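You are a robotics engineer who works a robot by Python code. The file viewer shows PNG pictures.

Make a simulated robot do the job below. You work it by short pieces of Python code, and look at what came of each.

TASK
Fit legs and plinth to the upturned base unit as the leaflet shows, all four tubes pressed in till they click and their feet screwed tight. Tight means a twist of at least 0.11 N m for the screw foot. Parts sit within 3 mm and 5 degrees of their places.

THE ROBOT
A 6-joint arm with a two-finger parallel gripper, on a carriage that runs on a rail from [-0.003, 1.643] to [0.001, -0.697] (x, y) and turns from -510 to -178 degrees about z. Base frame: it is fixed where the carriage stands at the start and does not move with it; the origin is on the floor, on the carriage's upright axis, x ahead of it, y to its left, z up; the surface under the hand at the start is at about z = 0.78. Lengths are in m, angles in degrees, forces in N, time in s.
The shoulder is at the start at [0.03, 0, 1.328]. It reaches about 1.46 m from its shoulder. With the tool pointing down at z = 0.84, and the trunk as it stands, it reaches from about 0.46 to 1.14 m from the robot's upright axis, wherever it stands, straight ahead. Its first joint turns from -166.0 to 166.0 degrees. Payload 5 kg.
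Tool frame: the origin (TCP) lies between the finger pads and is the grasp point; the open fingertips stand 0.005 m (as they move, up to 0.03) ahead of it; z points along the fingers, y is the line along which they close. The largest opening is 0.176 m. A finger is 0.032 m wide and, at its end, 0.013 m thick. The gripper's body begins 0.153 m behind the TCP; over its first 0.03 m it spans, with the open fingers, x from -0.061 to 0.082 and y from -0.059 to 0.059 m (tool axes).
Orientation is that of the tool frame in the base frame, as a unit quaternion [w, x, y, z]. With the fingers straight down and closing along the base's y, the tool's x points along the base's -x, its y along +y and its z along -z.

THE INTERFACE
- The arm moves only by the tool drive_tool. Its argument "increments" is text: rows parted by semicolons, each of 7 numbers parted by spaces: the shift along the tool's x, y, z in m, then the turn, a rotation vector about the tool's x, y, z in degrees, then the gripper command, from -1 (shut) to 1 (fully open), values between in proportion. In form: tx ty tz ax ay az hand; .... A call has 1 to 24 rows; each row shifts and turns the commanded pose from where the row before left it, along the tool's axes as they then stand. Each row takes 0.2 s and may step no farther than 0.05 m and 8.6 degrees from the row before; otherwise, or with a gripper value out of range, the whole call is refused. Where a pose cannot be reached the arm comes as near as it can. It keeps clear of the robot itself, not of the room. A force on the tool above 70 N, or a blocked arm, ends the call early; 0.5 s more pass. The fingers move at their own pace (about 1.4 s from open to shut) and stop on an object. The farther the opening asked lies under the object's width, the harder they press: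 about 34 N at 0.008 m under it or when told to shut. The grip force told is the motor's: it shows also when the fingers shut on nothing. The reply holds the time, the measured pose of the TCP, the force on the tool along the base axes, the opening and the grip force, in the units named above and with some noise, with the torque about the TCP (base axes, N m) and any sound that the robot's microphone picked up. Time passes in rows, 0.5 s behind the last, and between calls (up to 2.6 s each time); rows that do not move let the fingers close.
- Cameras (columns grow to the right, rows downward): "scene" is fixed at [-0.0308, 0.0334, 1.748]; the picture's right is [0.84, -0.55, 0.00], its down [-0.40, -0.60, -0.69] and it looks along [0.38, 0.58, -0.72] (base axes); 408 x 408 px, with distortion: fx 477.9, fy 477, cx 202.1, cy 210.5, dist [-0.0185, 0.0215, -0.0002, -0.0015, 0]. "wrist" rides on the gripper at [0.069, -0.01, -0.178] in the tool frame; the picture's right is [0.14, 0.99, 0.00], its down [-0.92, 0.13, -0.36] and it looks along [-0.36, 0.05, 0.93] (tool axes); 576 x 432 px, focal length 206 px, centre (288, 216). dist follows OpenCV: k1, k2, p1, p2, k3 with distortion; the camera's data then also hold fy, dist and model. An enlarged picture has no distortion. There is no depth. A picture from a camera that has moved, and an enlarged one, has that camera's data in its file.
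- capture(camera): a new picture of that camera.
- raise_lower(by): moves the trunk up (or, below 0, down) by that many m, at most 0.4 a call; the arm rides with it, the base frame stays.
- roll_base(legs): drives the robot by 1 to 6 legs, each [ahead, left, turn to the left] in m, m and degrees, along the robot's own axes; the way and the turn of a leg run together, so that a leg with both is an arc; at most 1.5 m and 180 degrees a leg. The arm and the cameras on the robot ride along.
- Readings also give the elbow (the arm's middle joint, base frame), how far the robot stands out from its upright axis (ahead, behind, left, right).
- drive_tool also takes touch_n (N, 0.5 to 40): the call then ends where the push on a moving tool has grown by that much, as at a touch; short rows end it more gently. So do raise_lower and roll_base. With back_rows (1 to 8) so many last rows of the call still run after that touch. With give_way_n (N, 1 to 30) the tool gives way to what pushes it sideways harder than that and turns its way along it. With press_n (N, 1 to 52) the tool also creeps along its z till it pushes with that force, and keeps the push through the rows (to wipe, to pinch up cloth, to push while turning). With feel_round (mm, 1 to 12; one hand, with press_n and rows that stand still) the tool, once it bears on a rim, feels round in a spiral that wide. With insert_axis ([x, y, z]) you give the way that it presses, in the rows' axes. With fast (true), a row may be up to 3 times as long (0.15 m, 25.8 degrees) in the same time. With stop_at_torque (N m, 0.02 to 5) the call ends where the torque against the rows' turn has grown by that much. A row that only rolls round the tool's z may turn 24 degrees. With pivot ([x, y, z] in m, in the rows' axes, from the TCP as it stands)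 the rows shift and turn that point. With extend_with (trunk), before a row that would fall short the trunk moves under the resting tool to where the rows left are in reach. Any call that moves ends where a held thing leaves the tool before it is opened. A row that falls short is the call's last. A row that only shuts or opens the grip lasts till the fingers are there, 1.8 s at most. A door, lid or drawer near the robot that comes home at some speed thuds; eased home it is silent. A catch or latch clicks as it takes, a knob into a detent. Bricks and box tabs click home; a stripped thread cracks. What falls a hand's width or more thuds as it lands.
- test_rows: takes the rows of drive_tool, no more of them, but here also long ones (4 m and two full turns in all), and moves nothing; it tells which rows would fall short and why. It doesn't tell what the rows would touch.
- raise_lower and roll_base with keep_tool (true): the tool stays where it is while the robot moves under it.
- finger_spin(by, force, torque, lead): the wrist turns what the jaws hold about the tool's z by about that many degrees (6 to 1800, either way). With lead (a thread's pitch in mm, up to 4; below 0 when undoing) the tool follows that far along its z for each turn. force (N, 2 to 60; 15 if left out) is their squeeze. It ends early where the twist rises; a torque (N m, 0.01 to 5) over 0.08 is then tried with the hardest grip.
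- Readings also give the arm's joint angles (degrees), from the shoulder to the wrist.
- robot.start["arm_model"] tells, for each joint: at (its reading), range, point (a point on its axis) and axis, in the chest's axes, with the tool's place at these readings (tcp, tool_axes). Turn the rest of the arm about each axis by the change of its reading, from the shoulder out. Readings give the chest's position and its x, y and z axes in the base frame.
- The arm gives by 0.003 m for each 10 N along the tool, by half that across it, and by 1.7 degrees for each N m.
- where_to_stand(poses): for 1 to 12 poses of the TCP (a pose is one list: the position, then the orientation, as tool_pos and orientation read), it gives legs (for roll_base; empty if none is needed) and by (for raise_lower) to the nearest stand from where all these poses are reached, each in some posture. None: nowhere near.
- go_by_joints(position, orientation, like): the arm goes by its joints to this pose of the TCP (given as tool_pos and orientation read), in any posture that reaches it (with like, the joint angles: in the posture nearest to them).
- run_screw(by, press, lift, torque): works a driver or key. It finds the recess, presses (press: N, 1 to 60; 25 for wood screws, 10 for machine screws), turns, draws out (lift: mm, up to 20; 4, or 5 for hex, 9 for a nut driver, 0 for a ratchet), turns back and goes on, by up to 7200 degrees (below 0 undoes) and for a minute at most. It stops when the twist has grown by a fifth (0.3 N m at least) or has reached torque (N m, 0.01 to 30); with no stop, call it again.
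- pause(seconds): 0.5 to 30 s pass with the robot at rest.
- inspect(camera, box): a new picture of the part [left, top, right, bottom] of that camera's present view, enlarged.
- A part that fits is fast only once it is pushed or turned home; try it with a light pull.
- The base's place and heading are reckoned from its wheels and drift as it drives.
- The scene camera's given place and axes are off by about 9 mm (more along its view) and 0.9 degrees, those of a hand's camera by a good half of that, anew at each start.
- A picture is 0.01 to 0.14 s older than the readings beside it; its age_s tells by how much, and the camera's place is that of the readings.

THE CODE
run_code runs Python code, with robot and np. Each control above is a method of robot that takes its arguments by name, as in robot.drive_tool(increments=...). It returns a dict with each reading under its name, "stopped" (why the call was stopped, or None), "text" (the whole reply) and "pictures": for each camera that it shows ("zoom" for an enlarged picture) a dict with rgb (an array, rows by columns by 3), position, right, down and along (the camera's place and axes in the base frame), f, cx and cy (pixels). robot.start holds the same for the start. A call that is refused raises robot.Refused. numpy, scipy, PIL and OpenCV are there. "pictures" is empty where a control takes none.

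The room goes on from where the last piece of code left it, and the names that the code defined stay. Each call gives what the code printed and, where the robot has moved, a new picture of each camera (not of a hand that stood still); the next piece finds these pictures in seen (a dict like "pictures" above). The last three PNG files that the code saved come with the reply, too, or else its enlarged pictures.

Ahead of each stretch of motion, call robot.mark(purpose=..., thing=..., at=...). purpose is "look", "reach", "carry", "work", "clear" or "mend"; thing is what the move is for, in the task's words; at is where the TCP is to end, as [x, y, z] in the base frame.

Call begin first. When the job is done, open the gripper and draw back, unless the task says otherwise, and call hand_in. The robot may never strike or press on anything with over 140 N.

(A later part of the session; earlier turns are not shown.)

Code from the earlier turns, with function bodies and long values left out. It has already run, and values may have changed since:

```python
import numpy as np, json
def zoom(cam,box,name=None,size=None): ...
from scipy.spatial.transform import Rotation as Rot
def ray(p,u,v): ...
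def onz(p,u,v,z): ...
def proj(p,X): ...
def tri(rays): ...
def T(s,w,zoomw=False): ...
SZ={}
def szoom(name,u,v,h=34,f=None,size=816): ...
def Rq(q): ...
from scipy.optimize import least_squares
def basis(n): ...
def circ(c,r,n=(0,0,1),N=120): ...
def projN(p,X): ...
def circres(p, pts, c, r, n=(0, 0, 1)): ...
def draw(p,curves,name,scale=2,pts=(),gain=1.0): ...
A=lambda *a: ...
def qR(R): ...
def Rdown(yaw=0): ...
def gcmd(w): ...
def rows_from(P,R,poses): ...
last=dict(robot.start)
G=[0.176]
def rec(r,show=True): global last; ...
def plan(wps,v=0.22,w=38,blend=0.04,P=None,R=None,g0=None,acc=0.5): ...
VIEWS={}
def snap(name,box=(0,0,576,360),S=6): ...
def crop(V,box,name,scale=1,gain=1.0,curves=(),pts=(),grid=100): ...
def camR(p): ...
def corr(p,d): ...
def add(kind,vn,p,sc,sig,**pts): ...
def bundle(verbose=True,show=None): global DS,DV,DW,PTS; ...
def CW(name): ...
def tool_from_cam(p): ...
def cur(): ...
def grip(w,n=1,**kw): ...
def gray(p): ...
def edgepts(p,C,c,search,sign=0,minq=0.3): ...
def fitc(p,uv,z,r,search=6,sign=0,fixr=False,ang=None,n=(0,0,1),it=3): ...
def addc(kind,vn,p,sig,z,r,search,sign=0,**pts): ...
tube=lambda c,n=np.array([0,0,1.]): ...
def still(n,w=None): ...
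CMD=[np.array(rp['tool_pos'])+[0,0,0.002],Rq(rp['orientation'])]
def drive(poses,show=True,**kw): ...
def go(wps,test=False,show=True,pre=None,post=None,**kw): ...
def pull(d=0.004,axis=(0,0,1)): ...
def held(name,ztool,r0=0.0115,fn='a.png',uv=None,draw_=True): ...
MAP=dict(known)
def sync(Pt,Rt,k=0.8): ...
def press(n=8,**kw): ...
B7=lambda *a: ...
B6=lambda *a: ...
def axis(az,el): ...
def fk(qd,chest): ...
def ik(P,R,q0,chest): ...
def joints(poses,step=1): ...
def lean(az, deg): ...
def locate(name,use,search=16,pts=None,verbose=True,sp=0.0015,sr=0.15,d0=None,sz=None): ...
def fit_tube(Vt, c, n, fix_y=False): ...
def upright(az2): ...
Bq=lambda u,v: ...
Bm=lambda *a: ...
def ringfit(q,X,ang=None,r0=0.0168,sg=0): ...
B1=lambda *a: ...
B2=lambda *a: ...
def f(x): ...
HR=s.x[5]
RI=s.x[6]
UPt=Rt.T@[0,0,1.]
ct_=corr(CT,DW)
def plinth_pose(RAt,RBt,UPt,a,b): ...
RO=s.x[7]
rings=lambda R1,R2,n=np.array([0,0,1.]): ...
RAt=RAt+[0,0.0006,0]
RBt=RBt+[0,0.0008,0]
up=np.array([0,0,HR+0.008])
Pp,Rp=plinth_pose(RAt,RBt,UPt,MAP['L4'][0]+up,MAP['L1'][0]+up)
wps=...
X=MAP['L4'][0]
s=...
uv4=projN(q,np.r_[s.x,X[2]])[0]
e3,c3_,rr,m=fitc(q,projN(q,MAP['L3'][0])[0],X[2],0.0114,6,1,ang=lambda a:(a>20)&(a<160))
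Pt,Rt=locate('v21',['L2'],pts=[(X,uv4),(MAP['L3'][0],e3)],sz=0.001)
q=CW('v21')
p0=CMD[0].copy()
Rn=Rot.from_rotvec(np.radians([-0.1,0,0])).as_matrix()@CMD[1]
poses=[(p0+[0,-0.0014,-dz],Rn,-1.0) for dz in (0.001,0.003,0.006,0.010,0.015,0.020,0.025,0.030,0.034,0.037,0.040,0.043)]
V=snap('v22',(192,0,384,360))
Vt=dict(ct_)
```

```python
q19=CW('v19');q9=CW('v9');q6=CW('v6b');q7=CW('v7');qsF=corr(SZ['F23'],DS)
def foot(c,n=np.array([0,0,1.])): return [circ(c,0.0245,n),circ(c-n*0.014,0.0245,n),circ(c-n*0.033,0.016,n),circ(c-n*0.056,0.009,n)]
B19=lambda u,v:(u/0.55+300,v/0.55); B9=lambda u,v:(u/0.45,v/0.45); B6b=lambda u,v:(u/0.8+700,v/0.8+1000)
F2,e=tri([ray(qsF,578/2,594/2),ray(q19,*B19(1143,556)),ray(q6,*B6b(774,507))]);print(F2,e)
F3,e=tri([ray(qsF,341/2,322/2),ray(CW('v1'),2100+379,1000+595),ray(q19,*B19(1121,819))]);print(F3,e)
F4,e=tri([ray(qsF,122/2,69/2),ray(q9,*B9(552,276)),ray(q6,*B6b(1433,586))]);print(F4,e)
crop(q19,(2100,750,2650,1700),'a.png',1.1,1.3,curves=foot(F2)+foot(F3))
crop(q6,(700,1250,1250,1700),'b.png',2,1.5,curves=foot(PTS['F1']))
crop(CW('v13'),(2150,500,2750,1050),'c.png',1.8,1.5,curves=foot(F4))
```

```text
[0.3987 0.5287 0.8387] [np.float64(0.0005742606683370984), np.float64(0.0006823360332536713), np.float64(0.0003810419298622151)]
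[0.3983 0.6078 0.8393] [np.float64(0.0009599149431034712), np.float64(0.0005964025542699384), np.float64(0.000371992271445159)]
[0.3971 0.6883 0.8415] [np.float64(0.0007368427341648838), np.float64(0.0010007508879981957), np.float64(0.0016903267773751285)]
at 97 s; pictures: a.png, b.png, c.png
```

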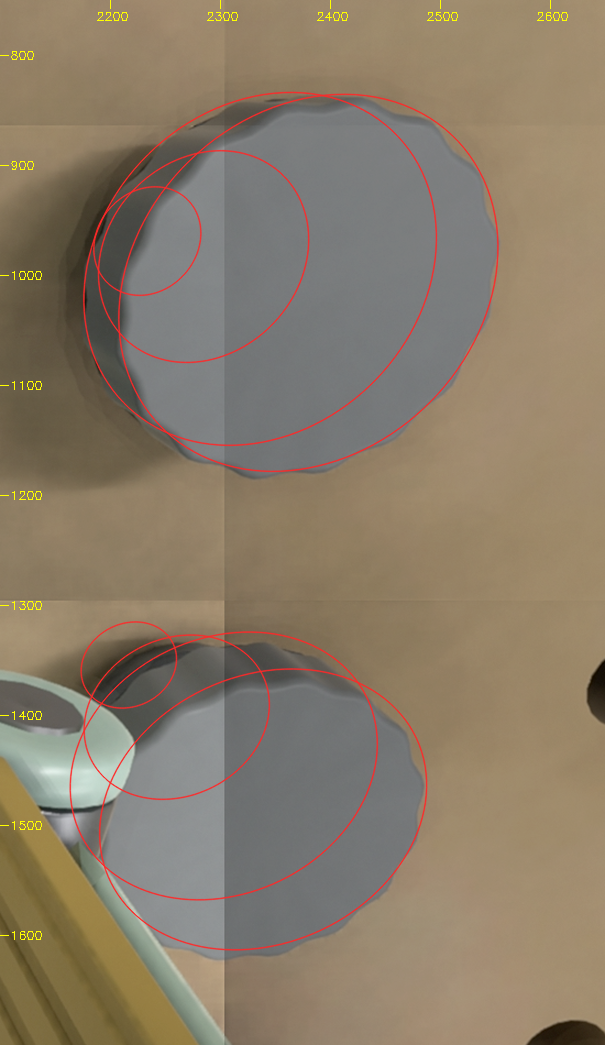

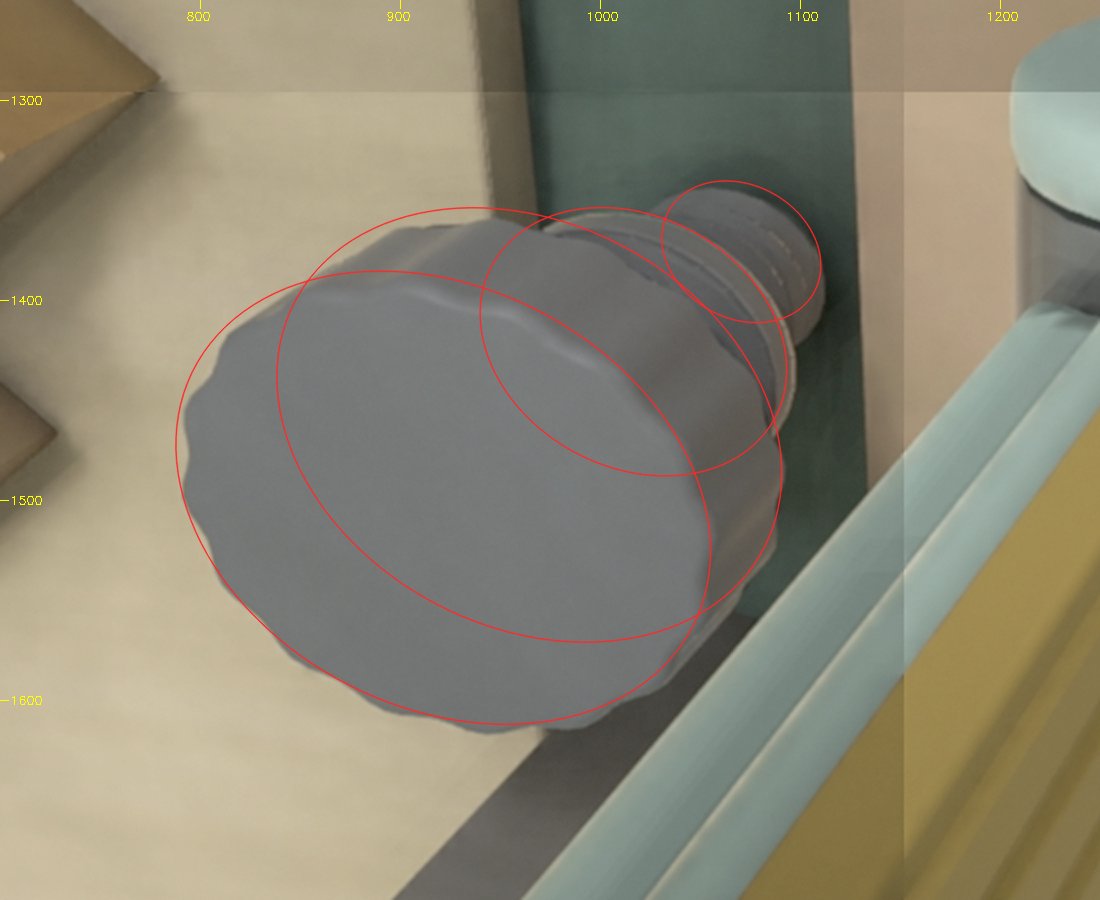

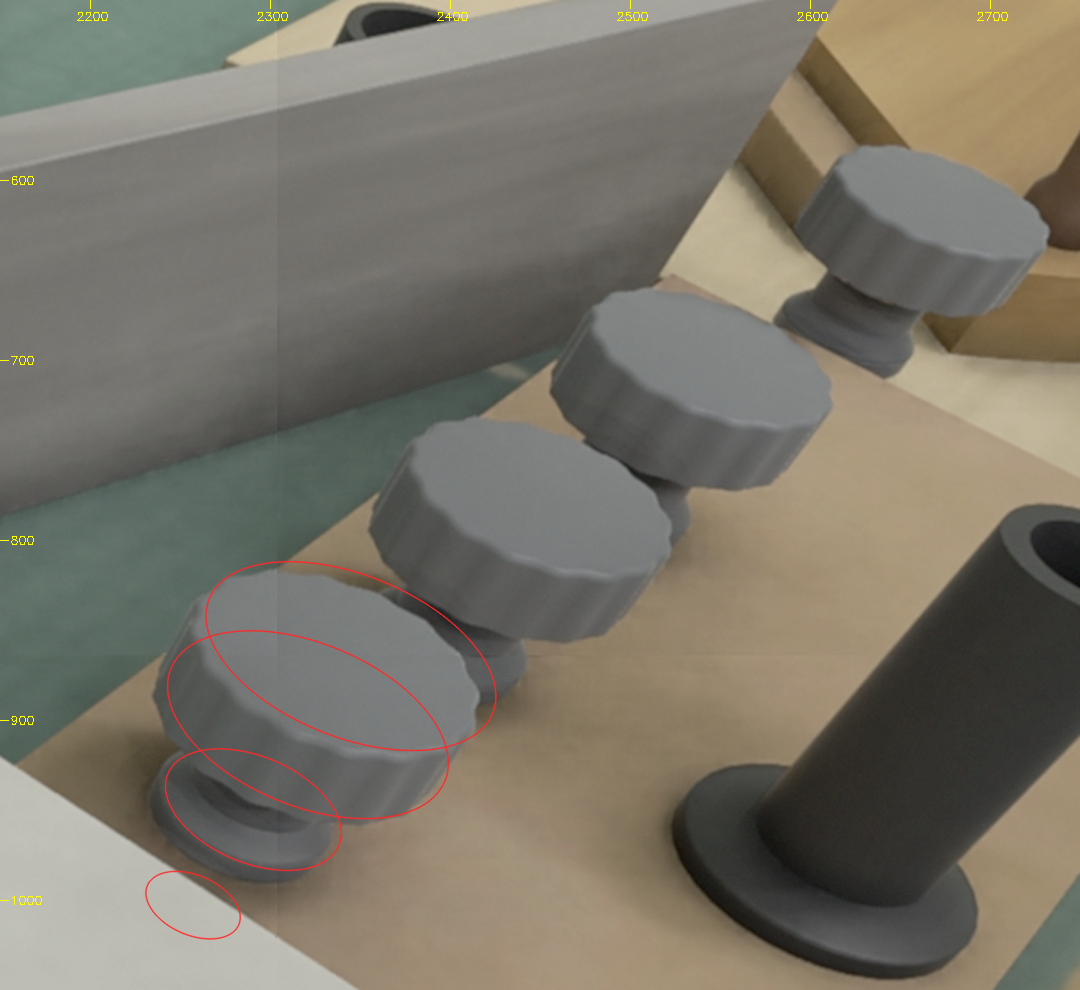

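```python
FEET=dict(F2=np.array([0.3985,0.5292,0.8387]),F3=np.array([0.3983,0.6092,0.8387]),F4=np.array([0.398,0.689,0.8387]),F1=np.array([0.3957,0.387,0.8312]))
robot.mark(purpose='clear',thing='plinth',at=[0.326,0.982,0.995])
r=go([([0.326,0.982,0.995],Rdown(90),0.045)],pre=0.036,show=False)
Pm,Rm=cur(); sync(Pm,Rm,0.7)
F=FEET['F4']; Gz=F[2]+0.018
robot.mark(purpose='reach',thing='screw foot',at=[F[0],F[1],Gz])
wps=[([0.385,0.75,0.99],Rdown(90),0.066),([F[0],F[1],0.95],Rdown(90),0.068),([F[0],F[1],Gz],Rdown(90),0.066)]
r=go(wps,blend=0.05)
def footview(name,zt=-0.0,fn='a.png',z=None):
    V=snap(name,(192,144,384,288)); q=corr(V,DW); Pc,Rc=tool_from_cam(V)
    z=Pc[2]-zt if z is None else z
    c0=np.r_[Pc[:2],z]; far=lambda a:np.ones(len(a),bool)
    e,c,rr,m=fitc(q,projN(q,c0)[0],z,0.024,14,0,fixr=True,ang=lambda a:(np.cos(np.radians(a))*Rc[0,0]+np.sin(np.radians(a))*Rc[1,0])<0.35)
    print('foot top',c,'res',round(m,2),'in tool',Rc.T@(c-Pc)); crop(q,(1400,950,2050,1550),fn,1.4,1.4,curves=foot(c)); return Rc.T@(c-Pc)
ft=footview('v23',0.018)
p=szoom('pl',135,165,60); bx=np.array([[0.3176,0.7945,0.948],[0.3335,0.7945,0.948],[0.3330,1.1745,0.948],[0.3171,1.1745,0.948]]); bb=bx.copy();bb[:,2]=0.8647
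draw(corr(p,DS),[bx,bb],'b.png',2,gain=1.2)
```

```text
off target mm [-0.2  0.4  0.5] deg [ 0.11  0.01 -0.13]
time: 102.0 | tool_pos: [0.3975, 0.6875, 0.8583] | orientation: [0.002, 0.707, -0.707, 0.001] | wrist_force: [0.0, -0.7, 0.1] | torque: [0.0, -0.05, -0.01] | grip_width: 0.0665 | grip_force: 0.0 | joint angles: [-55.3, 55.8, 0.0, 119.7, -1.4, 4.9, -33.4] | joints allow a turn about the tool's z of: [210.0, -140.0] | robot x, y, heading: [0.0032, 0.1608, -0.0]
off target mm [-0.7 -1.2  0.9] deg [-0.3   0.02  0.  ]
foot top [0.3985 0.6893 0.8389] res 1.97 in tool [-0.0012 -0.0014  0.018 ]
at 102 s; pictures: scene, wrist, a.png, b.png
```

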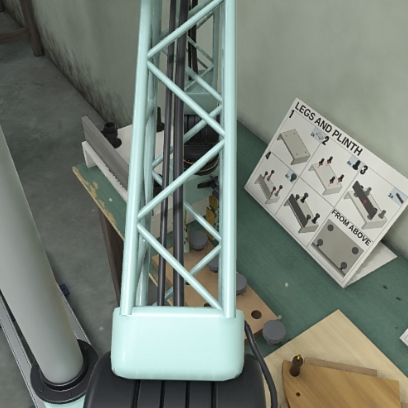

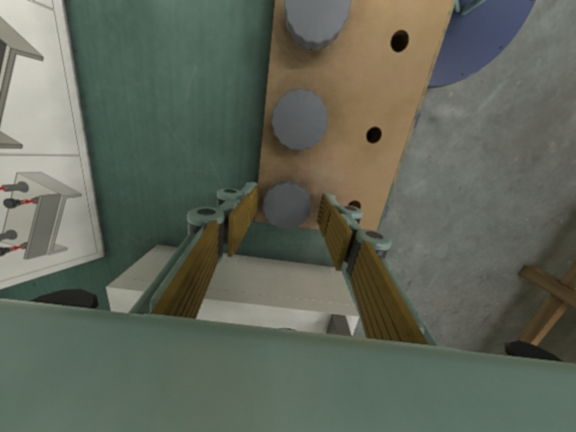

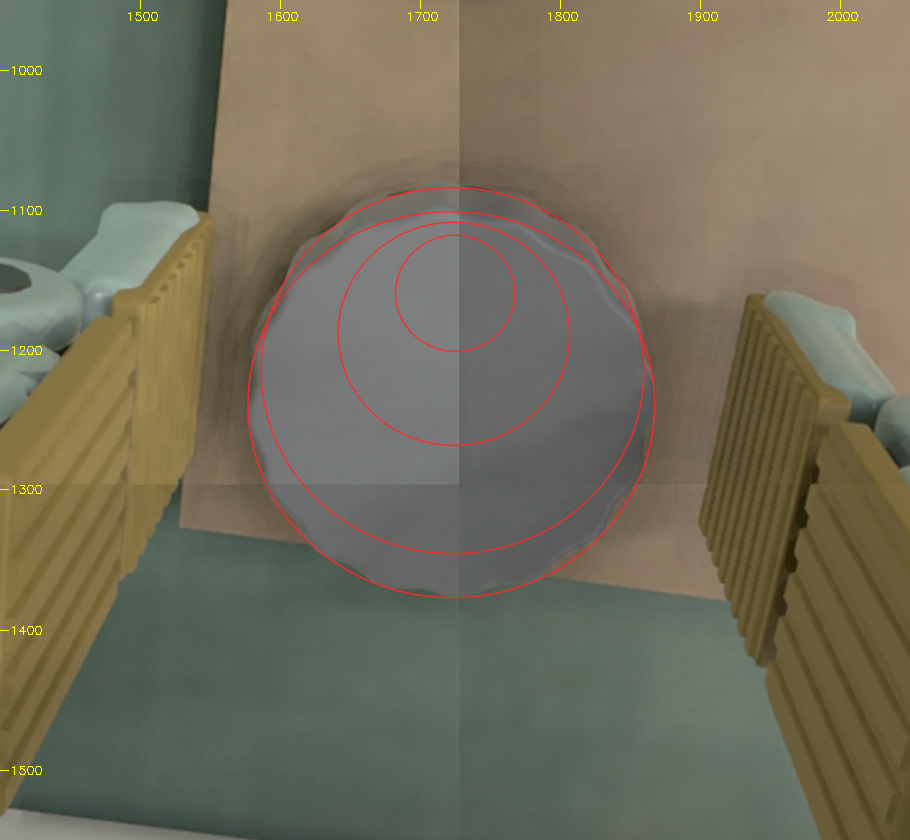

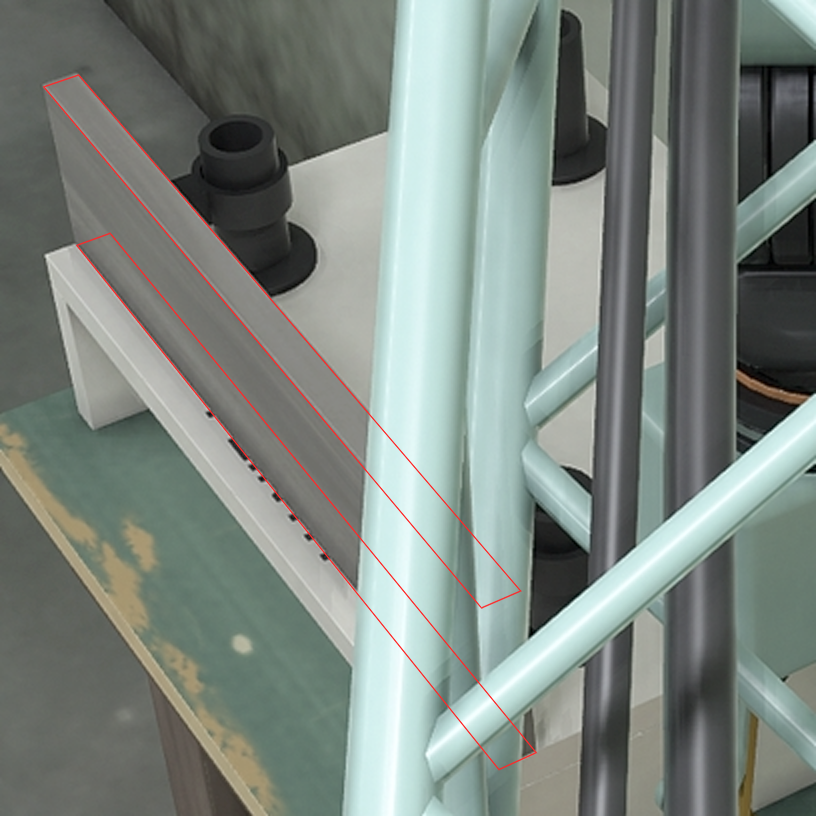

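```python
def centre_close(ft,dz=0.0,w=0.036):
    pp=CMD[0]+CMD[1]@np.array([ft[0],ft[1]-0.0002,0])+[0,0,dz]
    r=drive([(pp,CMD[1],gcmd(0.06)),(pp,CMD[1],gcmd(w))]); G[0]=w; return r
r=centre_close(ft,-0.0005)
Pm,Rm=cur(); sync(Pm,Rm,0.6)
X=MAP['L2'][0]
robot.mark(purpose='carry',thing='screw foot',at=[X[0],X[1],0.99])
wps=[([F[0],F[1],0.96],Rdown(90),0.036),([0.43,0.79,1.035],Rdown(90),0.036),([X[0],X[1],1.04],Rdown(90),0.036),([X[0],X[1],1.014],Rdown(90),0.036)]
go(wps,test=True,blend=0.05)
r=go(wps,blend=0.05)
V=snap('v24'); q=CW('v24')
crop(q,(0,0,3456,2100),'a.png',0.45,1.3,curves=sum([tube(MAP[k][0]) for k in('L1','L2','L3','L4')],[]),pts=[PTS['c2']])
p=szoom('f4',157,100,34); Pc,Rc=tool_from_cam(V); draw(corr(p,DS),[],'c.png',2,gain=1.4)
```

```text
time: 102.8 | tool_pos: [0.3995, 0.6891, 0.8565] | orientation: [0.001, 0.707, -0.707, 0.001] | wrist_force: [0.3, -0.1, -0.2] | torque: [0.02, -0.03, -0.01] | grip_width: 0.0495 | grip_force: 33.7 | joint angles: [-55.2, 55.9, 0.0, 119.5, -1.6, 4.9, -33.2] | joints allow a turn about the tool's z of: [210.0, -140.0] | robot x, y, heading: [0.0032, 0.1608, -0.0]
16 rows: every row is in reach
time: 106.5 | tool_pos: [0.5253, 1.1199, 1.014] | orientation: [0.001, 0.707, -0.707, 0.001] | wrist_force: [0.9, -0.1, -0.8] | torque: [-0.02, 0.01, 0.02] | grip_width: 0.0495 | grip_force: 33.3 | joint angles: [-62.7, 71.7, 0.0, 41.2, -0.1, 67.3, -27.3] | joints allow a turn about the tool's z of: [200.0, -140.0] | robot x, y, heading: [0.0032, 0.1608, -0.0]
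off target mm [-1.8  0.5 -0.6] deg [-0.19 -0.   -0.02]
at 106 s; pictures: scene, wrist, a.png, c.png
```

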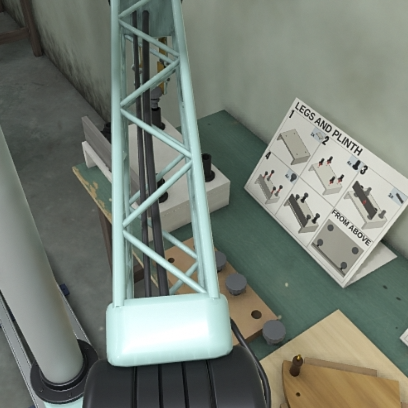

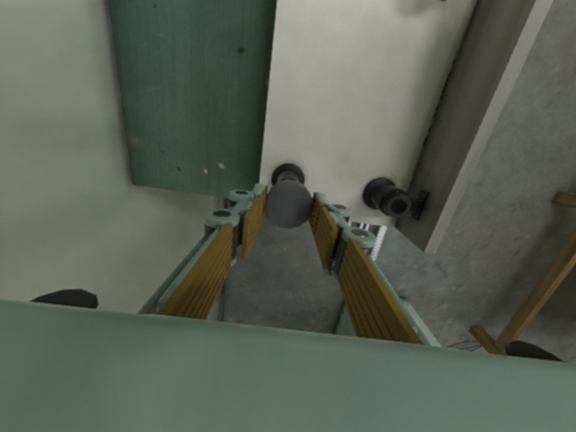

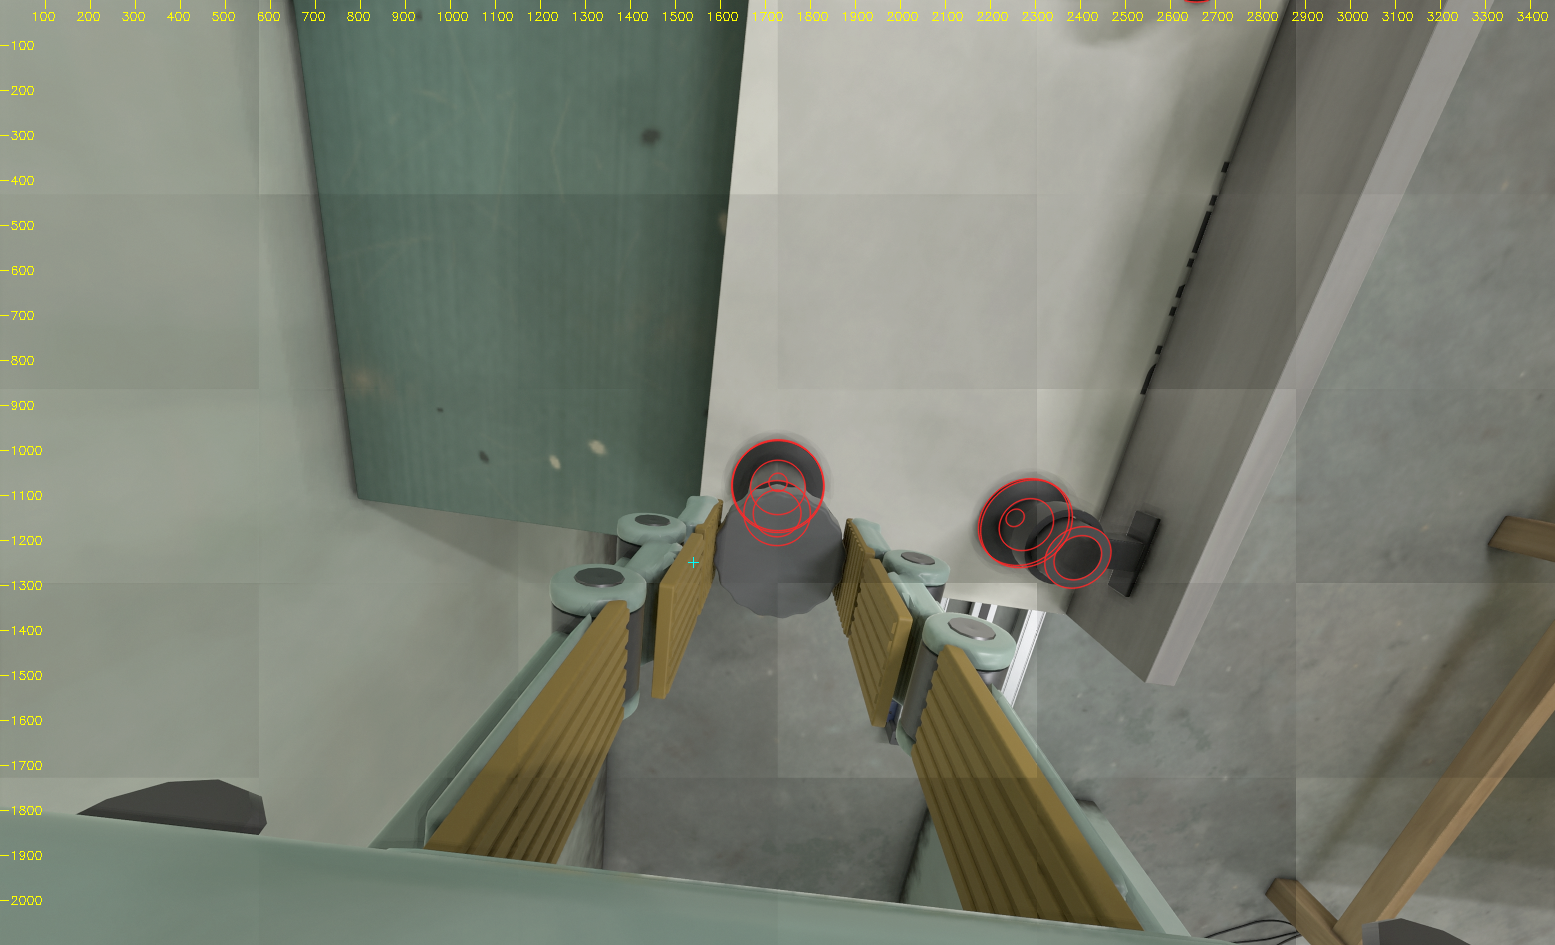

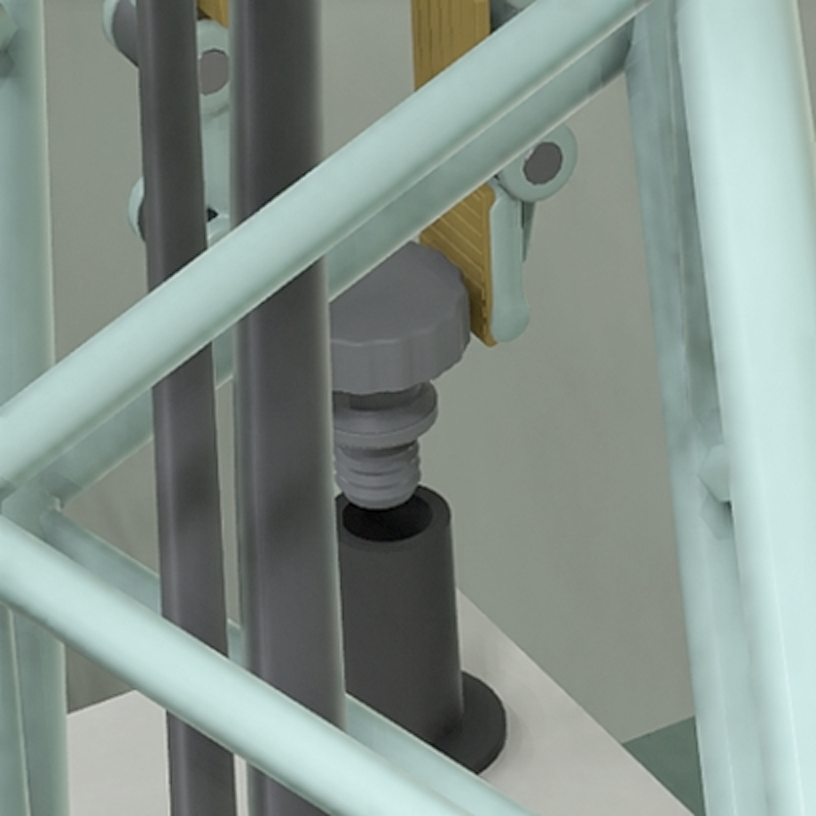

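```python
def flange_uv(q,k):
    X=MAP[k][0]-[0,0,0.066]; Pc=q['position']; dv=(Pc-X)[:2]; a0=np.degrees(np.arctan2(dv[1],dv[0]))
    e,c,rr,m=fitc(q,projN(q,X+[0,0,0.001])[0],X[2]+0.001,0.0269,10,1,fixr=True,ang=lambda a:np.cos(np.radians(a-a0))>0.15)
    print(' flange',k,np.round((c-X)[:2]*1e3,1),round(m,2)); return (X+[0,0,0.001],e)
def foot_over(name,k,use,fn='a.png',zt=0.0175):
    V=VIEWS[name]; DV.pop(name,None); q=CW(name)
    Pt,Rt=locate(name,use,pts=[flange_uv(q,k)],sz=0.0006,sr=0.1); q=CW(name)
    z=Pt[2]-zt; c0=np.r_[Pt[:2],z]
    e,c,rr,m=fitc(q,projN(q,c0)[0],z,0.024,10,0,fixr=True,ang=lambda a:(np.cos(np.radians(a))*Rt[0,0]+np.sin(np.radians(a))*Rt[1,0])<0.35)
    tip=c+Rt[:,2]*0.056; print('foot in tool',Rt.T@(c-Pt),'tip - mouth mm',np.round((tip-MAP[k][0])*1e3,1))
    crop(q,(1400,900,2100,1500),fn,1.4,1.4,curves=foot(c)[:2]+tube(MAP[k][0])[2:5]); return Pt,Rt,c,tip
Pt,Rt,c,tip=foot_over('v24','L2',['L1'])
qs=corr(SZ['f4'],DS)
cs=[circ(c-[0,0,0.056-dz],0.0108) for dz in (0.004,0.008,0.012,0.016)]
crop(qs,(150,170,240,290),'b.png',8,1.8,grid=0); crop(qs,(150,170,240,290),'c.png',8,1.8,grid=0,curves=cs+foot(c)+tube(MAP['L2'][0])[:2])
```

```text
flange L2 [ 0.1 -0. ] 0.23
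  L1 [ 0.3 -0.1] 0.0114 0.0 
tool in map [0.5262 1.1202 1.0133] rot-CMD [-0.22 -0.   -0.05] pos-CMD [-1.4  0.6 -0.7] reading [0.5253, 1.1199, 1.014] res 0.1 d [ 0.1  0.1 -0.4] [0.   0.   0.01]
foot in tool [-0.0005  0.0005  0.0175] tip - mouth mm [-1.9  0.8  9.1]
at 106 s; pictures: a.png, b.png, c.png
```

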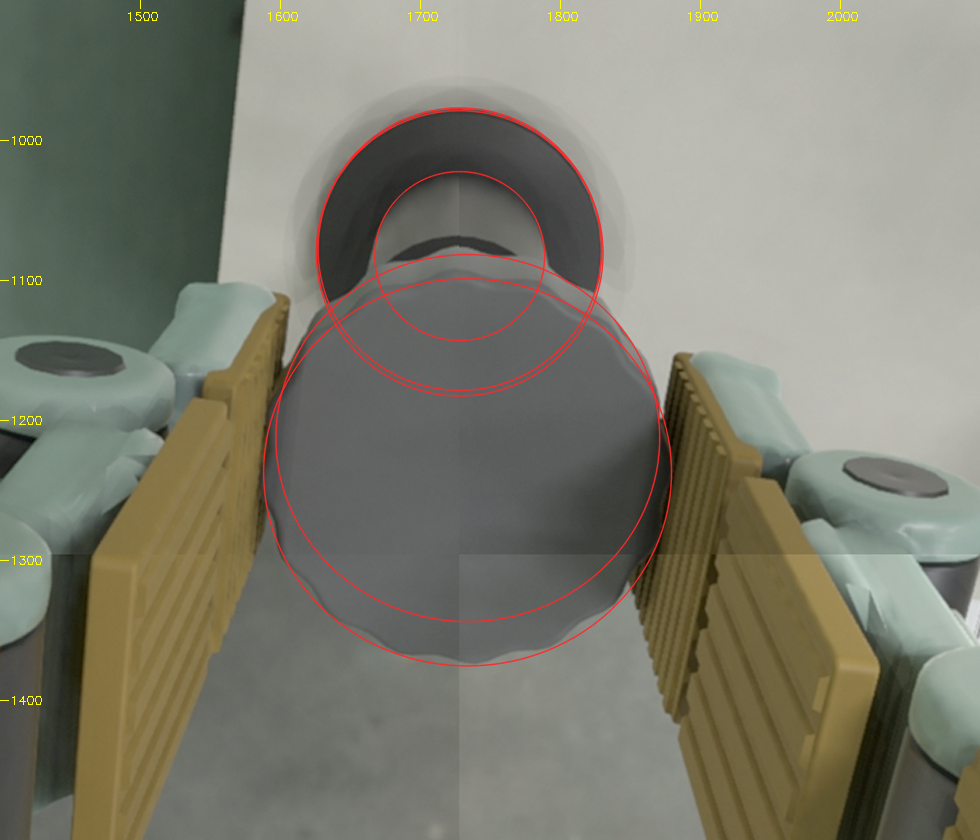

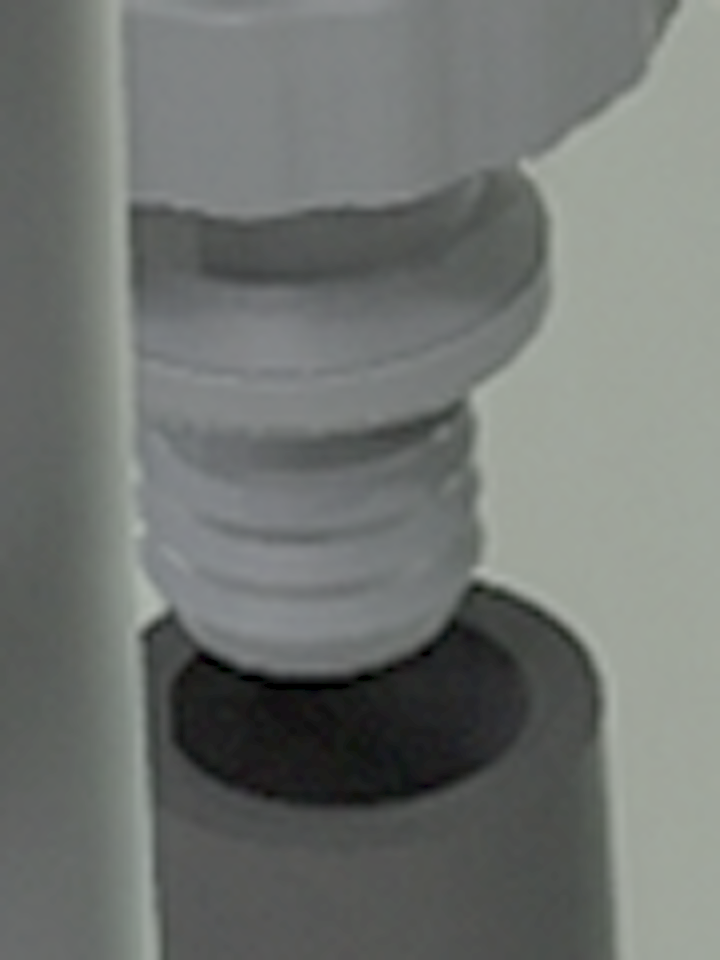

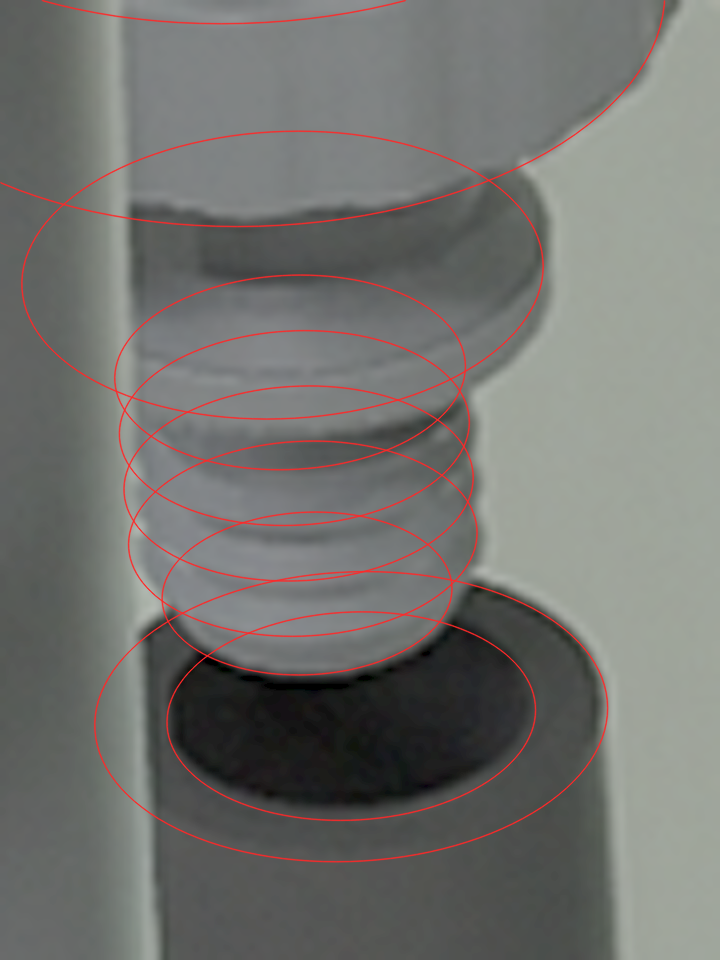

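```python
sync(Pt,Rt,0.0)
p0=CMD[0].copy()
r=go([(p0+[0.0016,-0.0005,-0.0075],Rot.from_rotvec(np.radians([0.15,0,0])).as_matrix()@CMD[1],0.036)],v=0.05,show=False)
robot.mark(purpose='work',thing='screw foot',at=[X[0],X[1],0.982])
r=press(press_n=8,feel_round=3)
p=szoom('f4b',157,104,34); draw(corr(p,DS),[],'c.png',2,gain=1.4)
```

```text
off target mm [-0.1  0.2  0.6] deg [-0.02 -0.15  0.02]
time: 114.0 | tool_pos: [0.5296, 1.1179, 0.9941] | orientation: [0.003, -0.704, 0.71, 0.004] | wrist_force: [-0.5, -1.1, -1.3] | mean force: [-0.46, -0.45, 6.39] | torque: [0.0, -0.04, 0.0] | grip_width: 0.0495 | grip_force: 34.0 | joint angles: [-62.5, 71.8, 0.0, 43.3, 0.2, 64.1, -27.1] | joints allow a turn about the tool's z of: [200.0, -140.0] | the tool went since the first touch: [0.0004, -0.0013, 0.0] | robot x, y, heading: [0.0032, 0.1606, -0.0] | stopped in row 8: it sank and bears again, or is held from two sides; the commanded pose is now the measured one
at 114 s; pictures: scene, wrist, c.png
```

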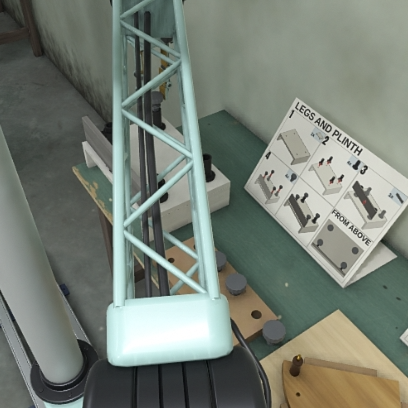

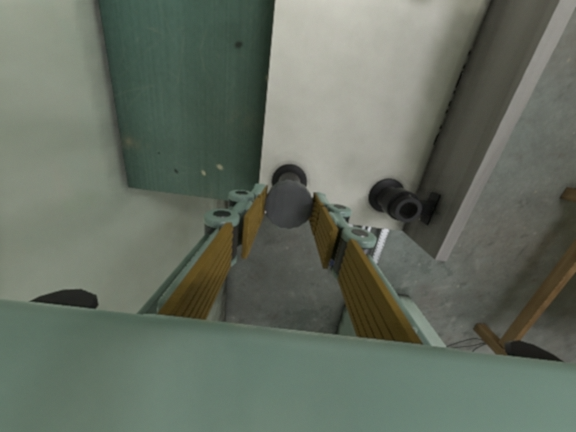

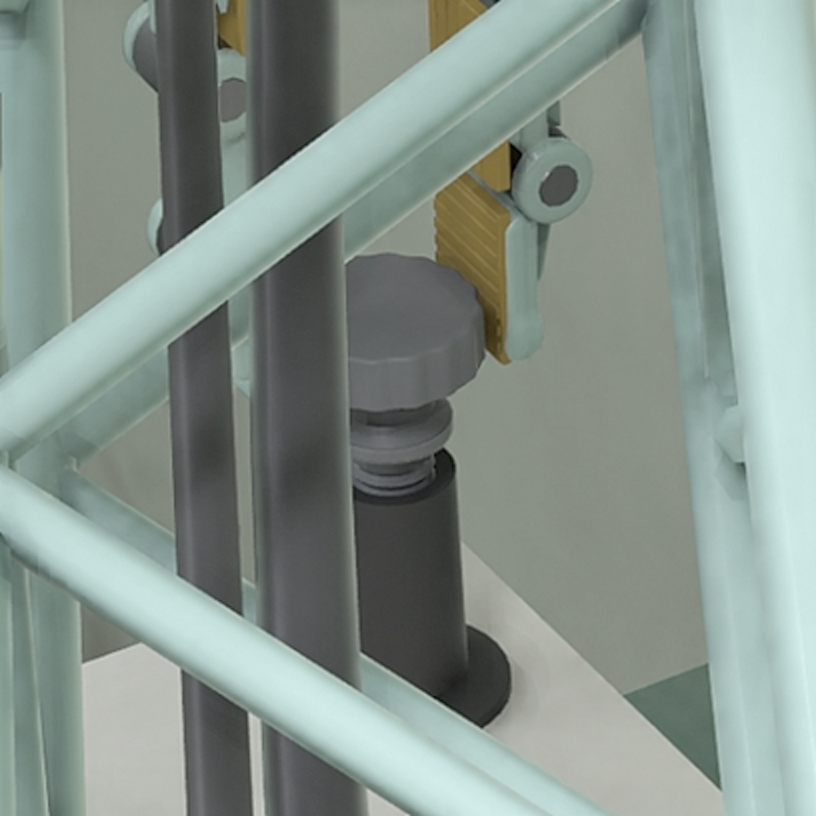

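```python
V=snap('v25',(192,144,480,288)); Pt,Rt,c,tip=foot_over('v25','L2',['L1']); print(np.degrees(Rot.from_matrix(Rt@Rdown(90).T).as_rotvec()),(c-MAP['L2'][0])*1e3)
```

```text
flange L2 [ 0.3 -2.1] 0.23
  L1 [ 0.3 -1.9] 0.0114 0.03 
tool in map [0.5277 1.1192 0.9941] rot-CMD [ 0.25 -0.28 -0.08] pos-CMD [-1.9  1.3  0. ] reading [0.5296, 1.1179, 0.9941] res 0.4 d [0.  1.7 0.6] [-0.04  0.   -0.02]
foot in tool [-0.0008  0.0004  0.0175] tip - mouth mm [ -0.1   1.5 -10.1]
[ 0.8176 -0.1948 -0.569 ] [-0.2884  0.6593 45.9074]
at 114 s; pictures: a.png
```

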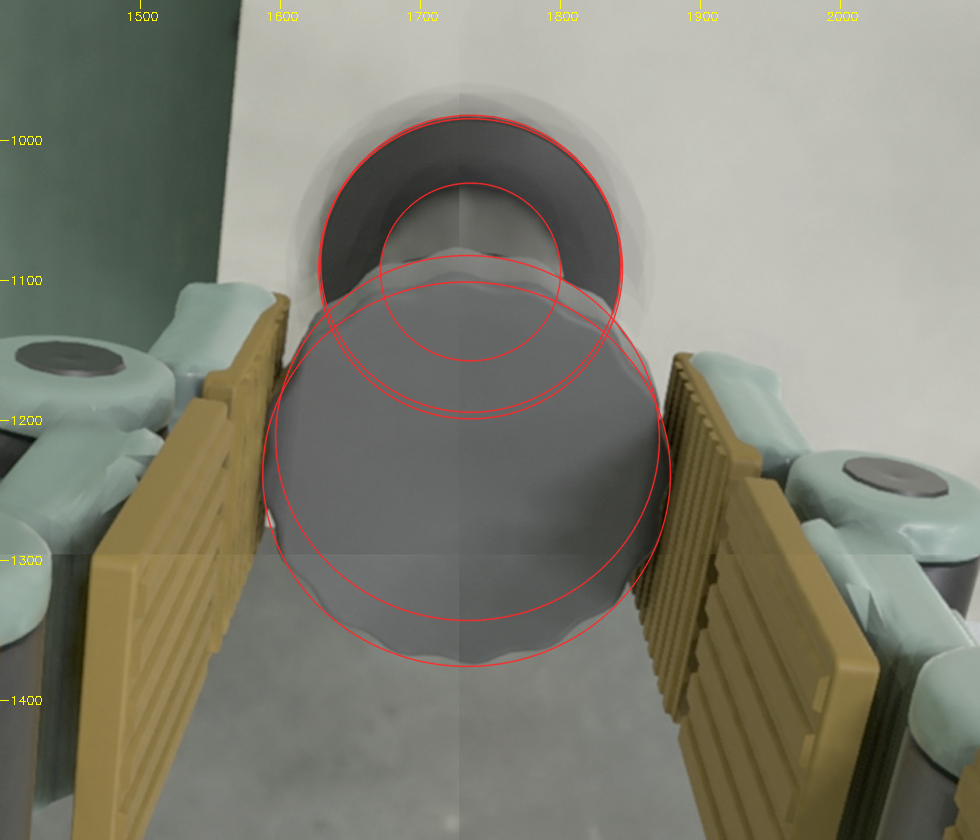

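```python
r=rec(robot.finger_spin(by=360,force=20,torque=0.16,lead=4)); CMD[:]=[np.array(r['tool_pos']),Rq(r['orientation'])]; G[0]=r['grip_width']
p=szoom('f4c',157,104,34); draw(corr(p,DS),foot(MAP['L2'][0]+[0,0,0.0459]),'c.png',2,gain=1.4)
```

```text
time: 131.8 | tool_pos: [0.5289, 1.1175, 0.9919] | orientation: [-0.003, 0.71, 0.704, 0.002] | wrist_force: [0.5, -0.9, -0.1] | mean force: [0.21, -0.03, -0.24] | torque: [-0.02, 0.0, 0.0] | grip_width: 0.0727 | grip_force: 0.0 | joint angles: [-62.4, 72.2, 0.0, 42.9, 0.3, 64.6, 152.8] | robot x, y, heading: [0.0032, 0.1608, -0.0] | fingers rolled: 360.0 | strokes: 3
at 132 s; pictures: scene, wrist, c.png
```

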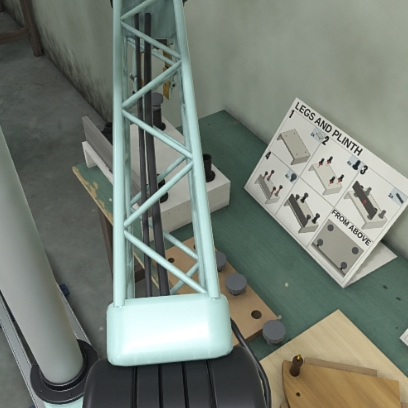

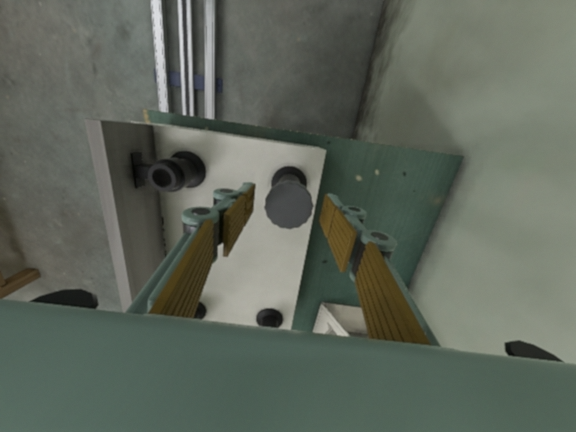

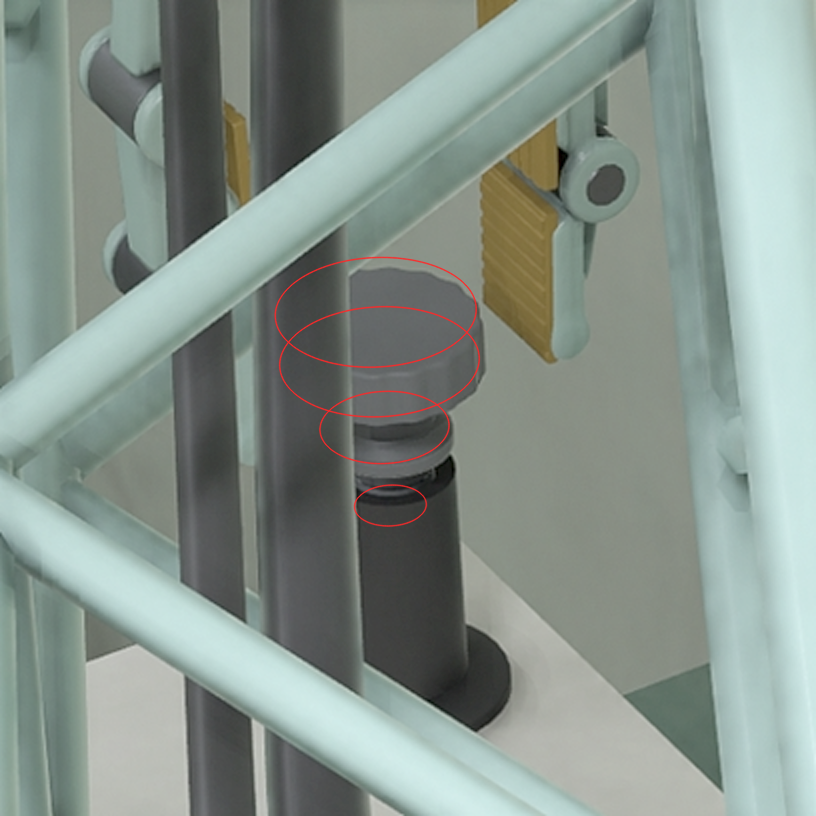

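```python
def spin(by,**kw):
    r=rec(robot.finger_spin(by=by,**kw)); CMD[:]=[np.array(r['tool_pos']),Rq(r['orientation'])]; G[0]=r['grip_width']; return r
r=spin(1080,force=20,torque=0.16,lead=4)
p=szoom('f4d',157,104,34); draw(corr(p,DS),foot(MAP['L2'][0]+[0,0,0.034]),'c.png',2,gain=1.4)
```

```text
time: 185.3 | tool_pos: [0.5287, 1.1184, 0.9849] | orientation: [0.004, 0.23, 0.973, 0.005] | wrist_force: [1.0, 0.1, -0.8] | mean force: [-0.23, 0.29, -0.12] | torque: [0.02, 0.0, 0.0] | grip_width: 0.0733 | grip_force: 0.0 | joint angles: [-62.6, 72.4, 0.0, 43.4, -0.3, 63.6, 89.3] | robot x, y, heading: [0.0032, 0.1608, -0.0] | fingers rolled: 672.0 | strokes: 6 | stopped: the twist at the wrist rose to the torque asked for
at 185 s; pictures: scene, wrist, c.png
```

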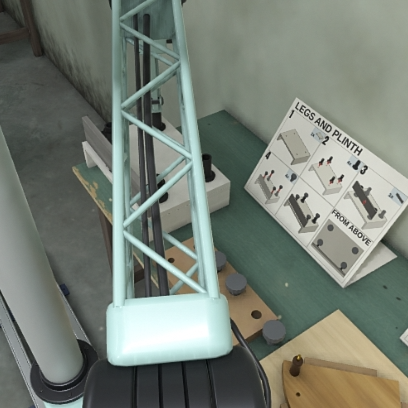

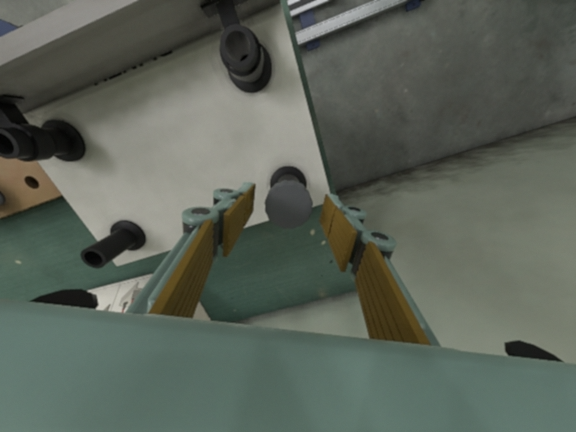

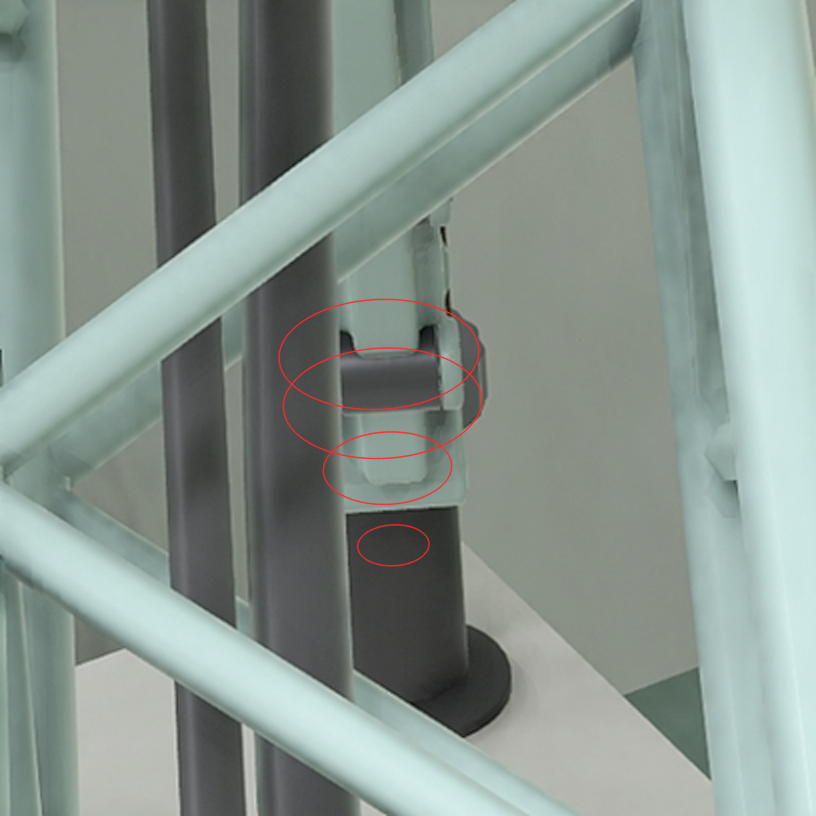

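```python
def fetch_foot(key,via,name,dz=0.019):
    global F
    Pm,Rm=cur(); CMD[:]=[Pm.copy(),Rm.copy()]
    yaw=np.degrees(np.arctan2(-Rm[1,0],-Rm[0,0])); up=np.r_[Pm[:2],1.018]
    robot.mark(purpose='clear',thing='screw foot',at=up.tolist())
    r=go([(up,Rdown(yaw),0.07)],show=False)
    Pm,Rm=cur(); sync(Pm,Rm,0.7)
    F=FEET[key]; Gz=F[2]+dz
    robot.mark(purpose='reach',thing='screw foot',at=[F[0],F[1],Gz])
    q6=last['joint angles'][6]; y0=yaw
    # unwrap so that the wrist turns back through its range
    while y0>90+60: y0-=360
    if q6>0 and y0>90: y0-=360
    wps=[(via,Rdown(y0+(90-y0)*0.6),0.068),([F[0],F[1],0.95],Rdown(90),0.068),([F[0],F[1],Gz],Rdown(90),0.066)]
    print('yaw',yaw,y0); joints(plan(wps,P=CMD[0],R=CMD[1],w=42,blend=0.05),5)
    r=go(wps,w=42,blend=0.05)
    return footview(name,dz)
ft=fetch_foot('F3',[0.44,0.78,1.01],'v26')
p=szoom('f4e',157,110,34); draw(corr(p,DS),[],'c.png',2,gain=1.5)
```

```text
off target mm [ 0.7 -0.2 -0.9] deg [-0.11 -0.17  0.02]
yaw -26.645457200671913 -26.645457200671913
0 [0.527 1.109 1.017] [-62.  70.   0.  45.  -0.  65.  87.] 0.0
5 [0.48  0.93  1.013] [-60.  54.   0.  86.  -0.  40.  47.] 0.0
10 [0.432 0.746 0.998] [-56.  45.   0. 113.  -0.  22.   3.] 0.0
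15 [0.399 0.613 0.931] [-51.  48.   0. 129.  -0.   3. -39.] 0.0
18 [0.398 0.609 0.858] [-51.  55.   0. 128.   0.  -3. -39.] 0.0
time: 190.7 | tool_pos: [0.4, 0.6089, 0.8586] | orientation: [0.001, 0.707, -0.707, 0.0] | wrist_force: [0.0, 0.1, 0.8] | torque: [0.01, 0.06, 0.01] | grip_width: 0.066 | grip_force: 0.0 | joint angles: [-50.4, 55.1, 0.0, 127.5, -0.9, -2.5, -38.7] | joints allow a turn about the tool's z of: [220.0, -150.0] | robot x, y, heading: [0.0032, 0.1608, -0.0]
off target mm [ 1.7 -0.5 -0.1] deg [-0.08  0.15  0.03]
foot top [0.3984 0.6096 0.8376] res 1.84 in tool [-0.0011  0.0016  0.019 ]
at 191 s; pictures: scene, wrist, a.png, c.png
```

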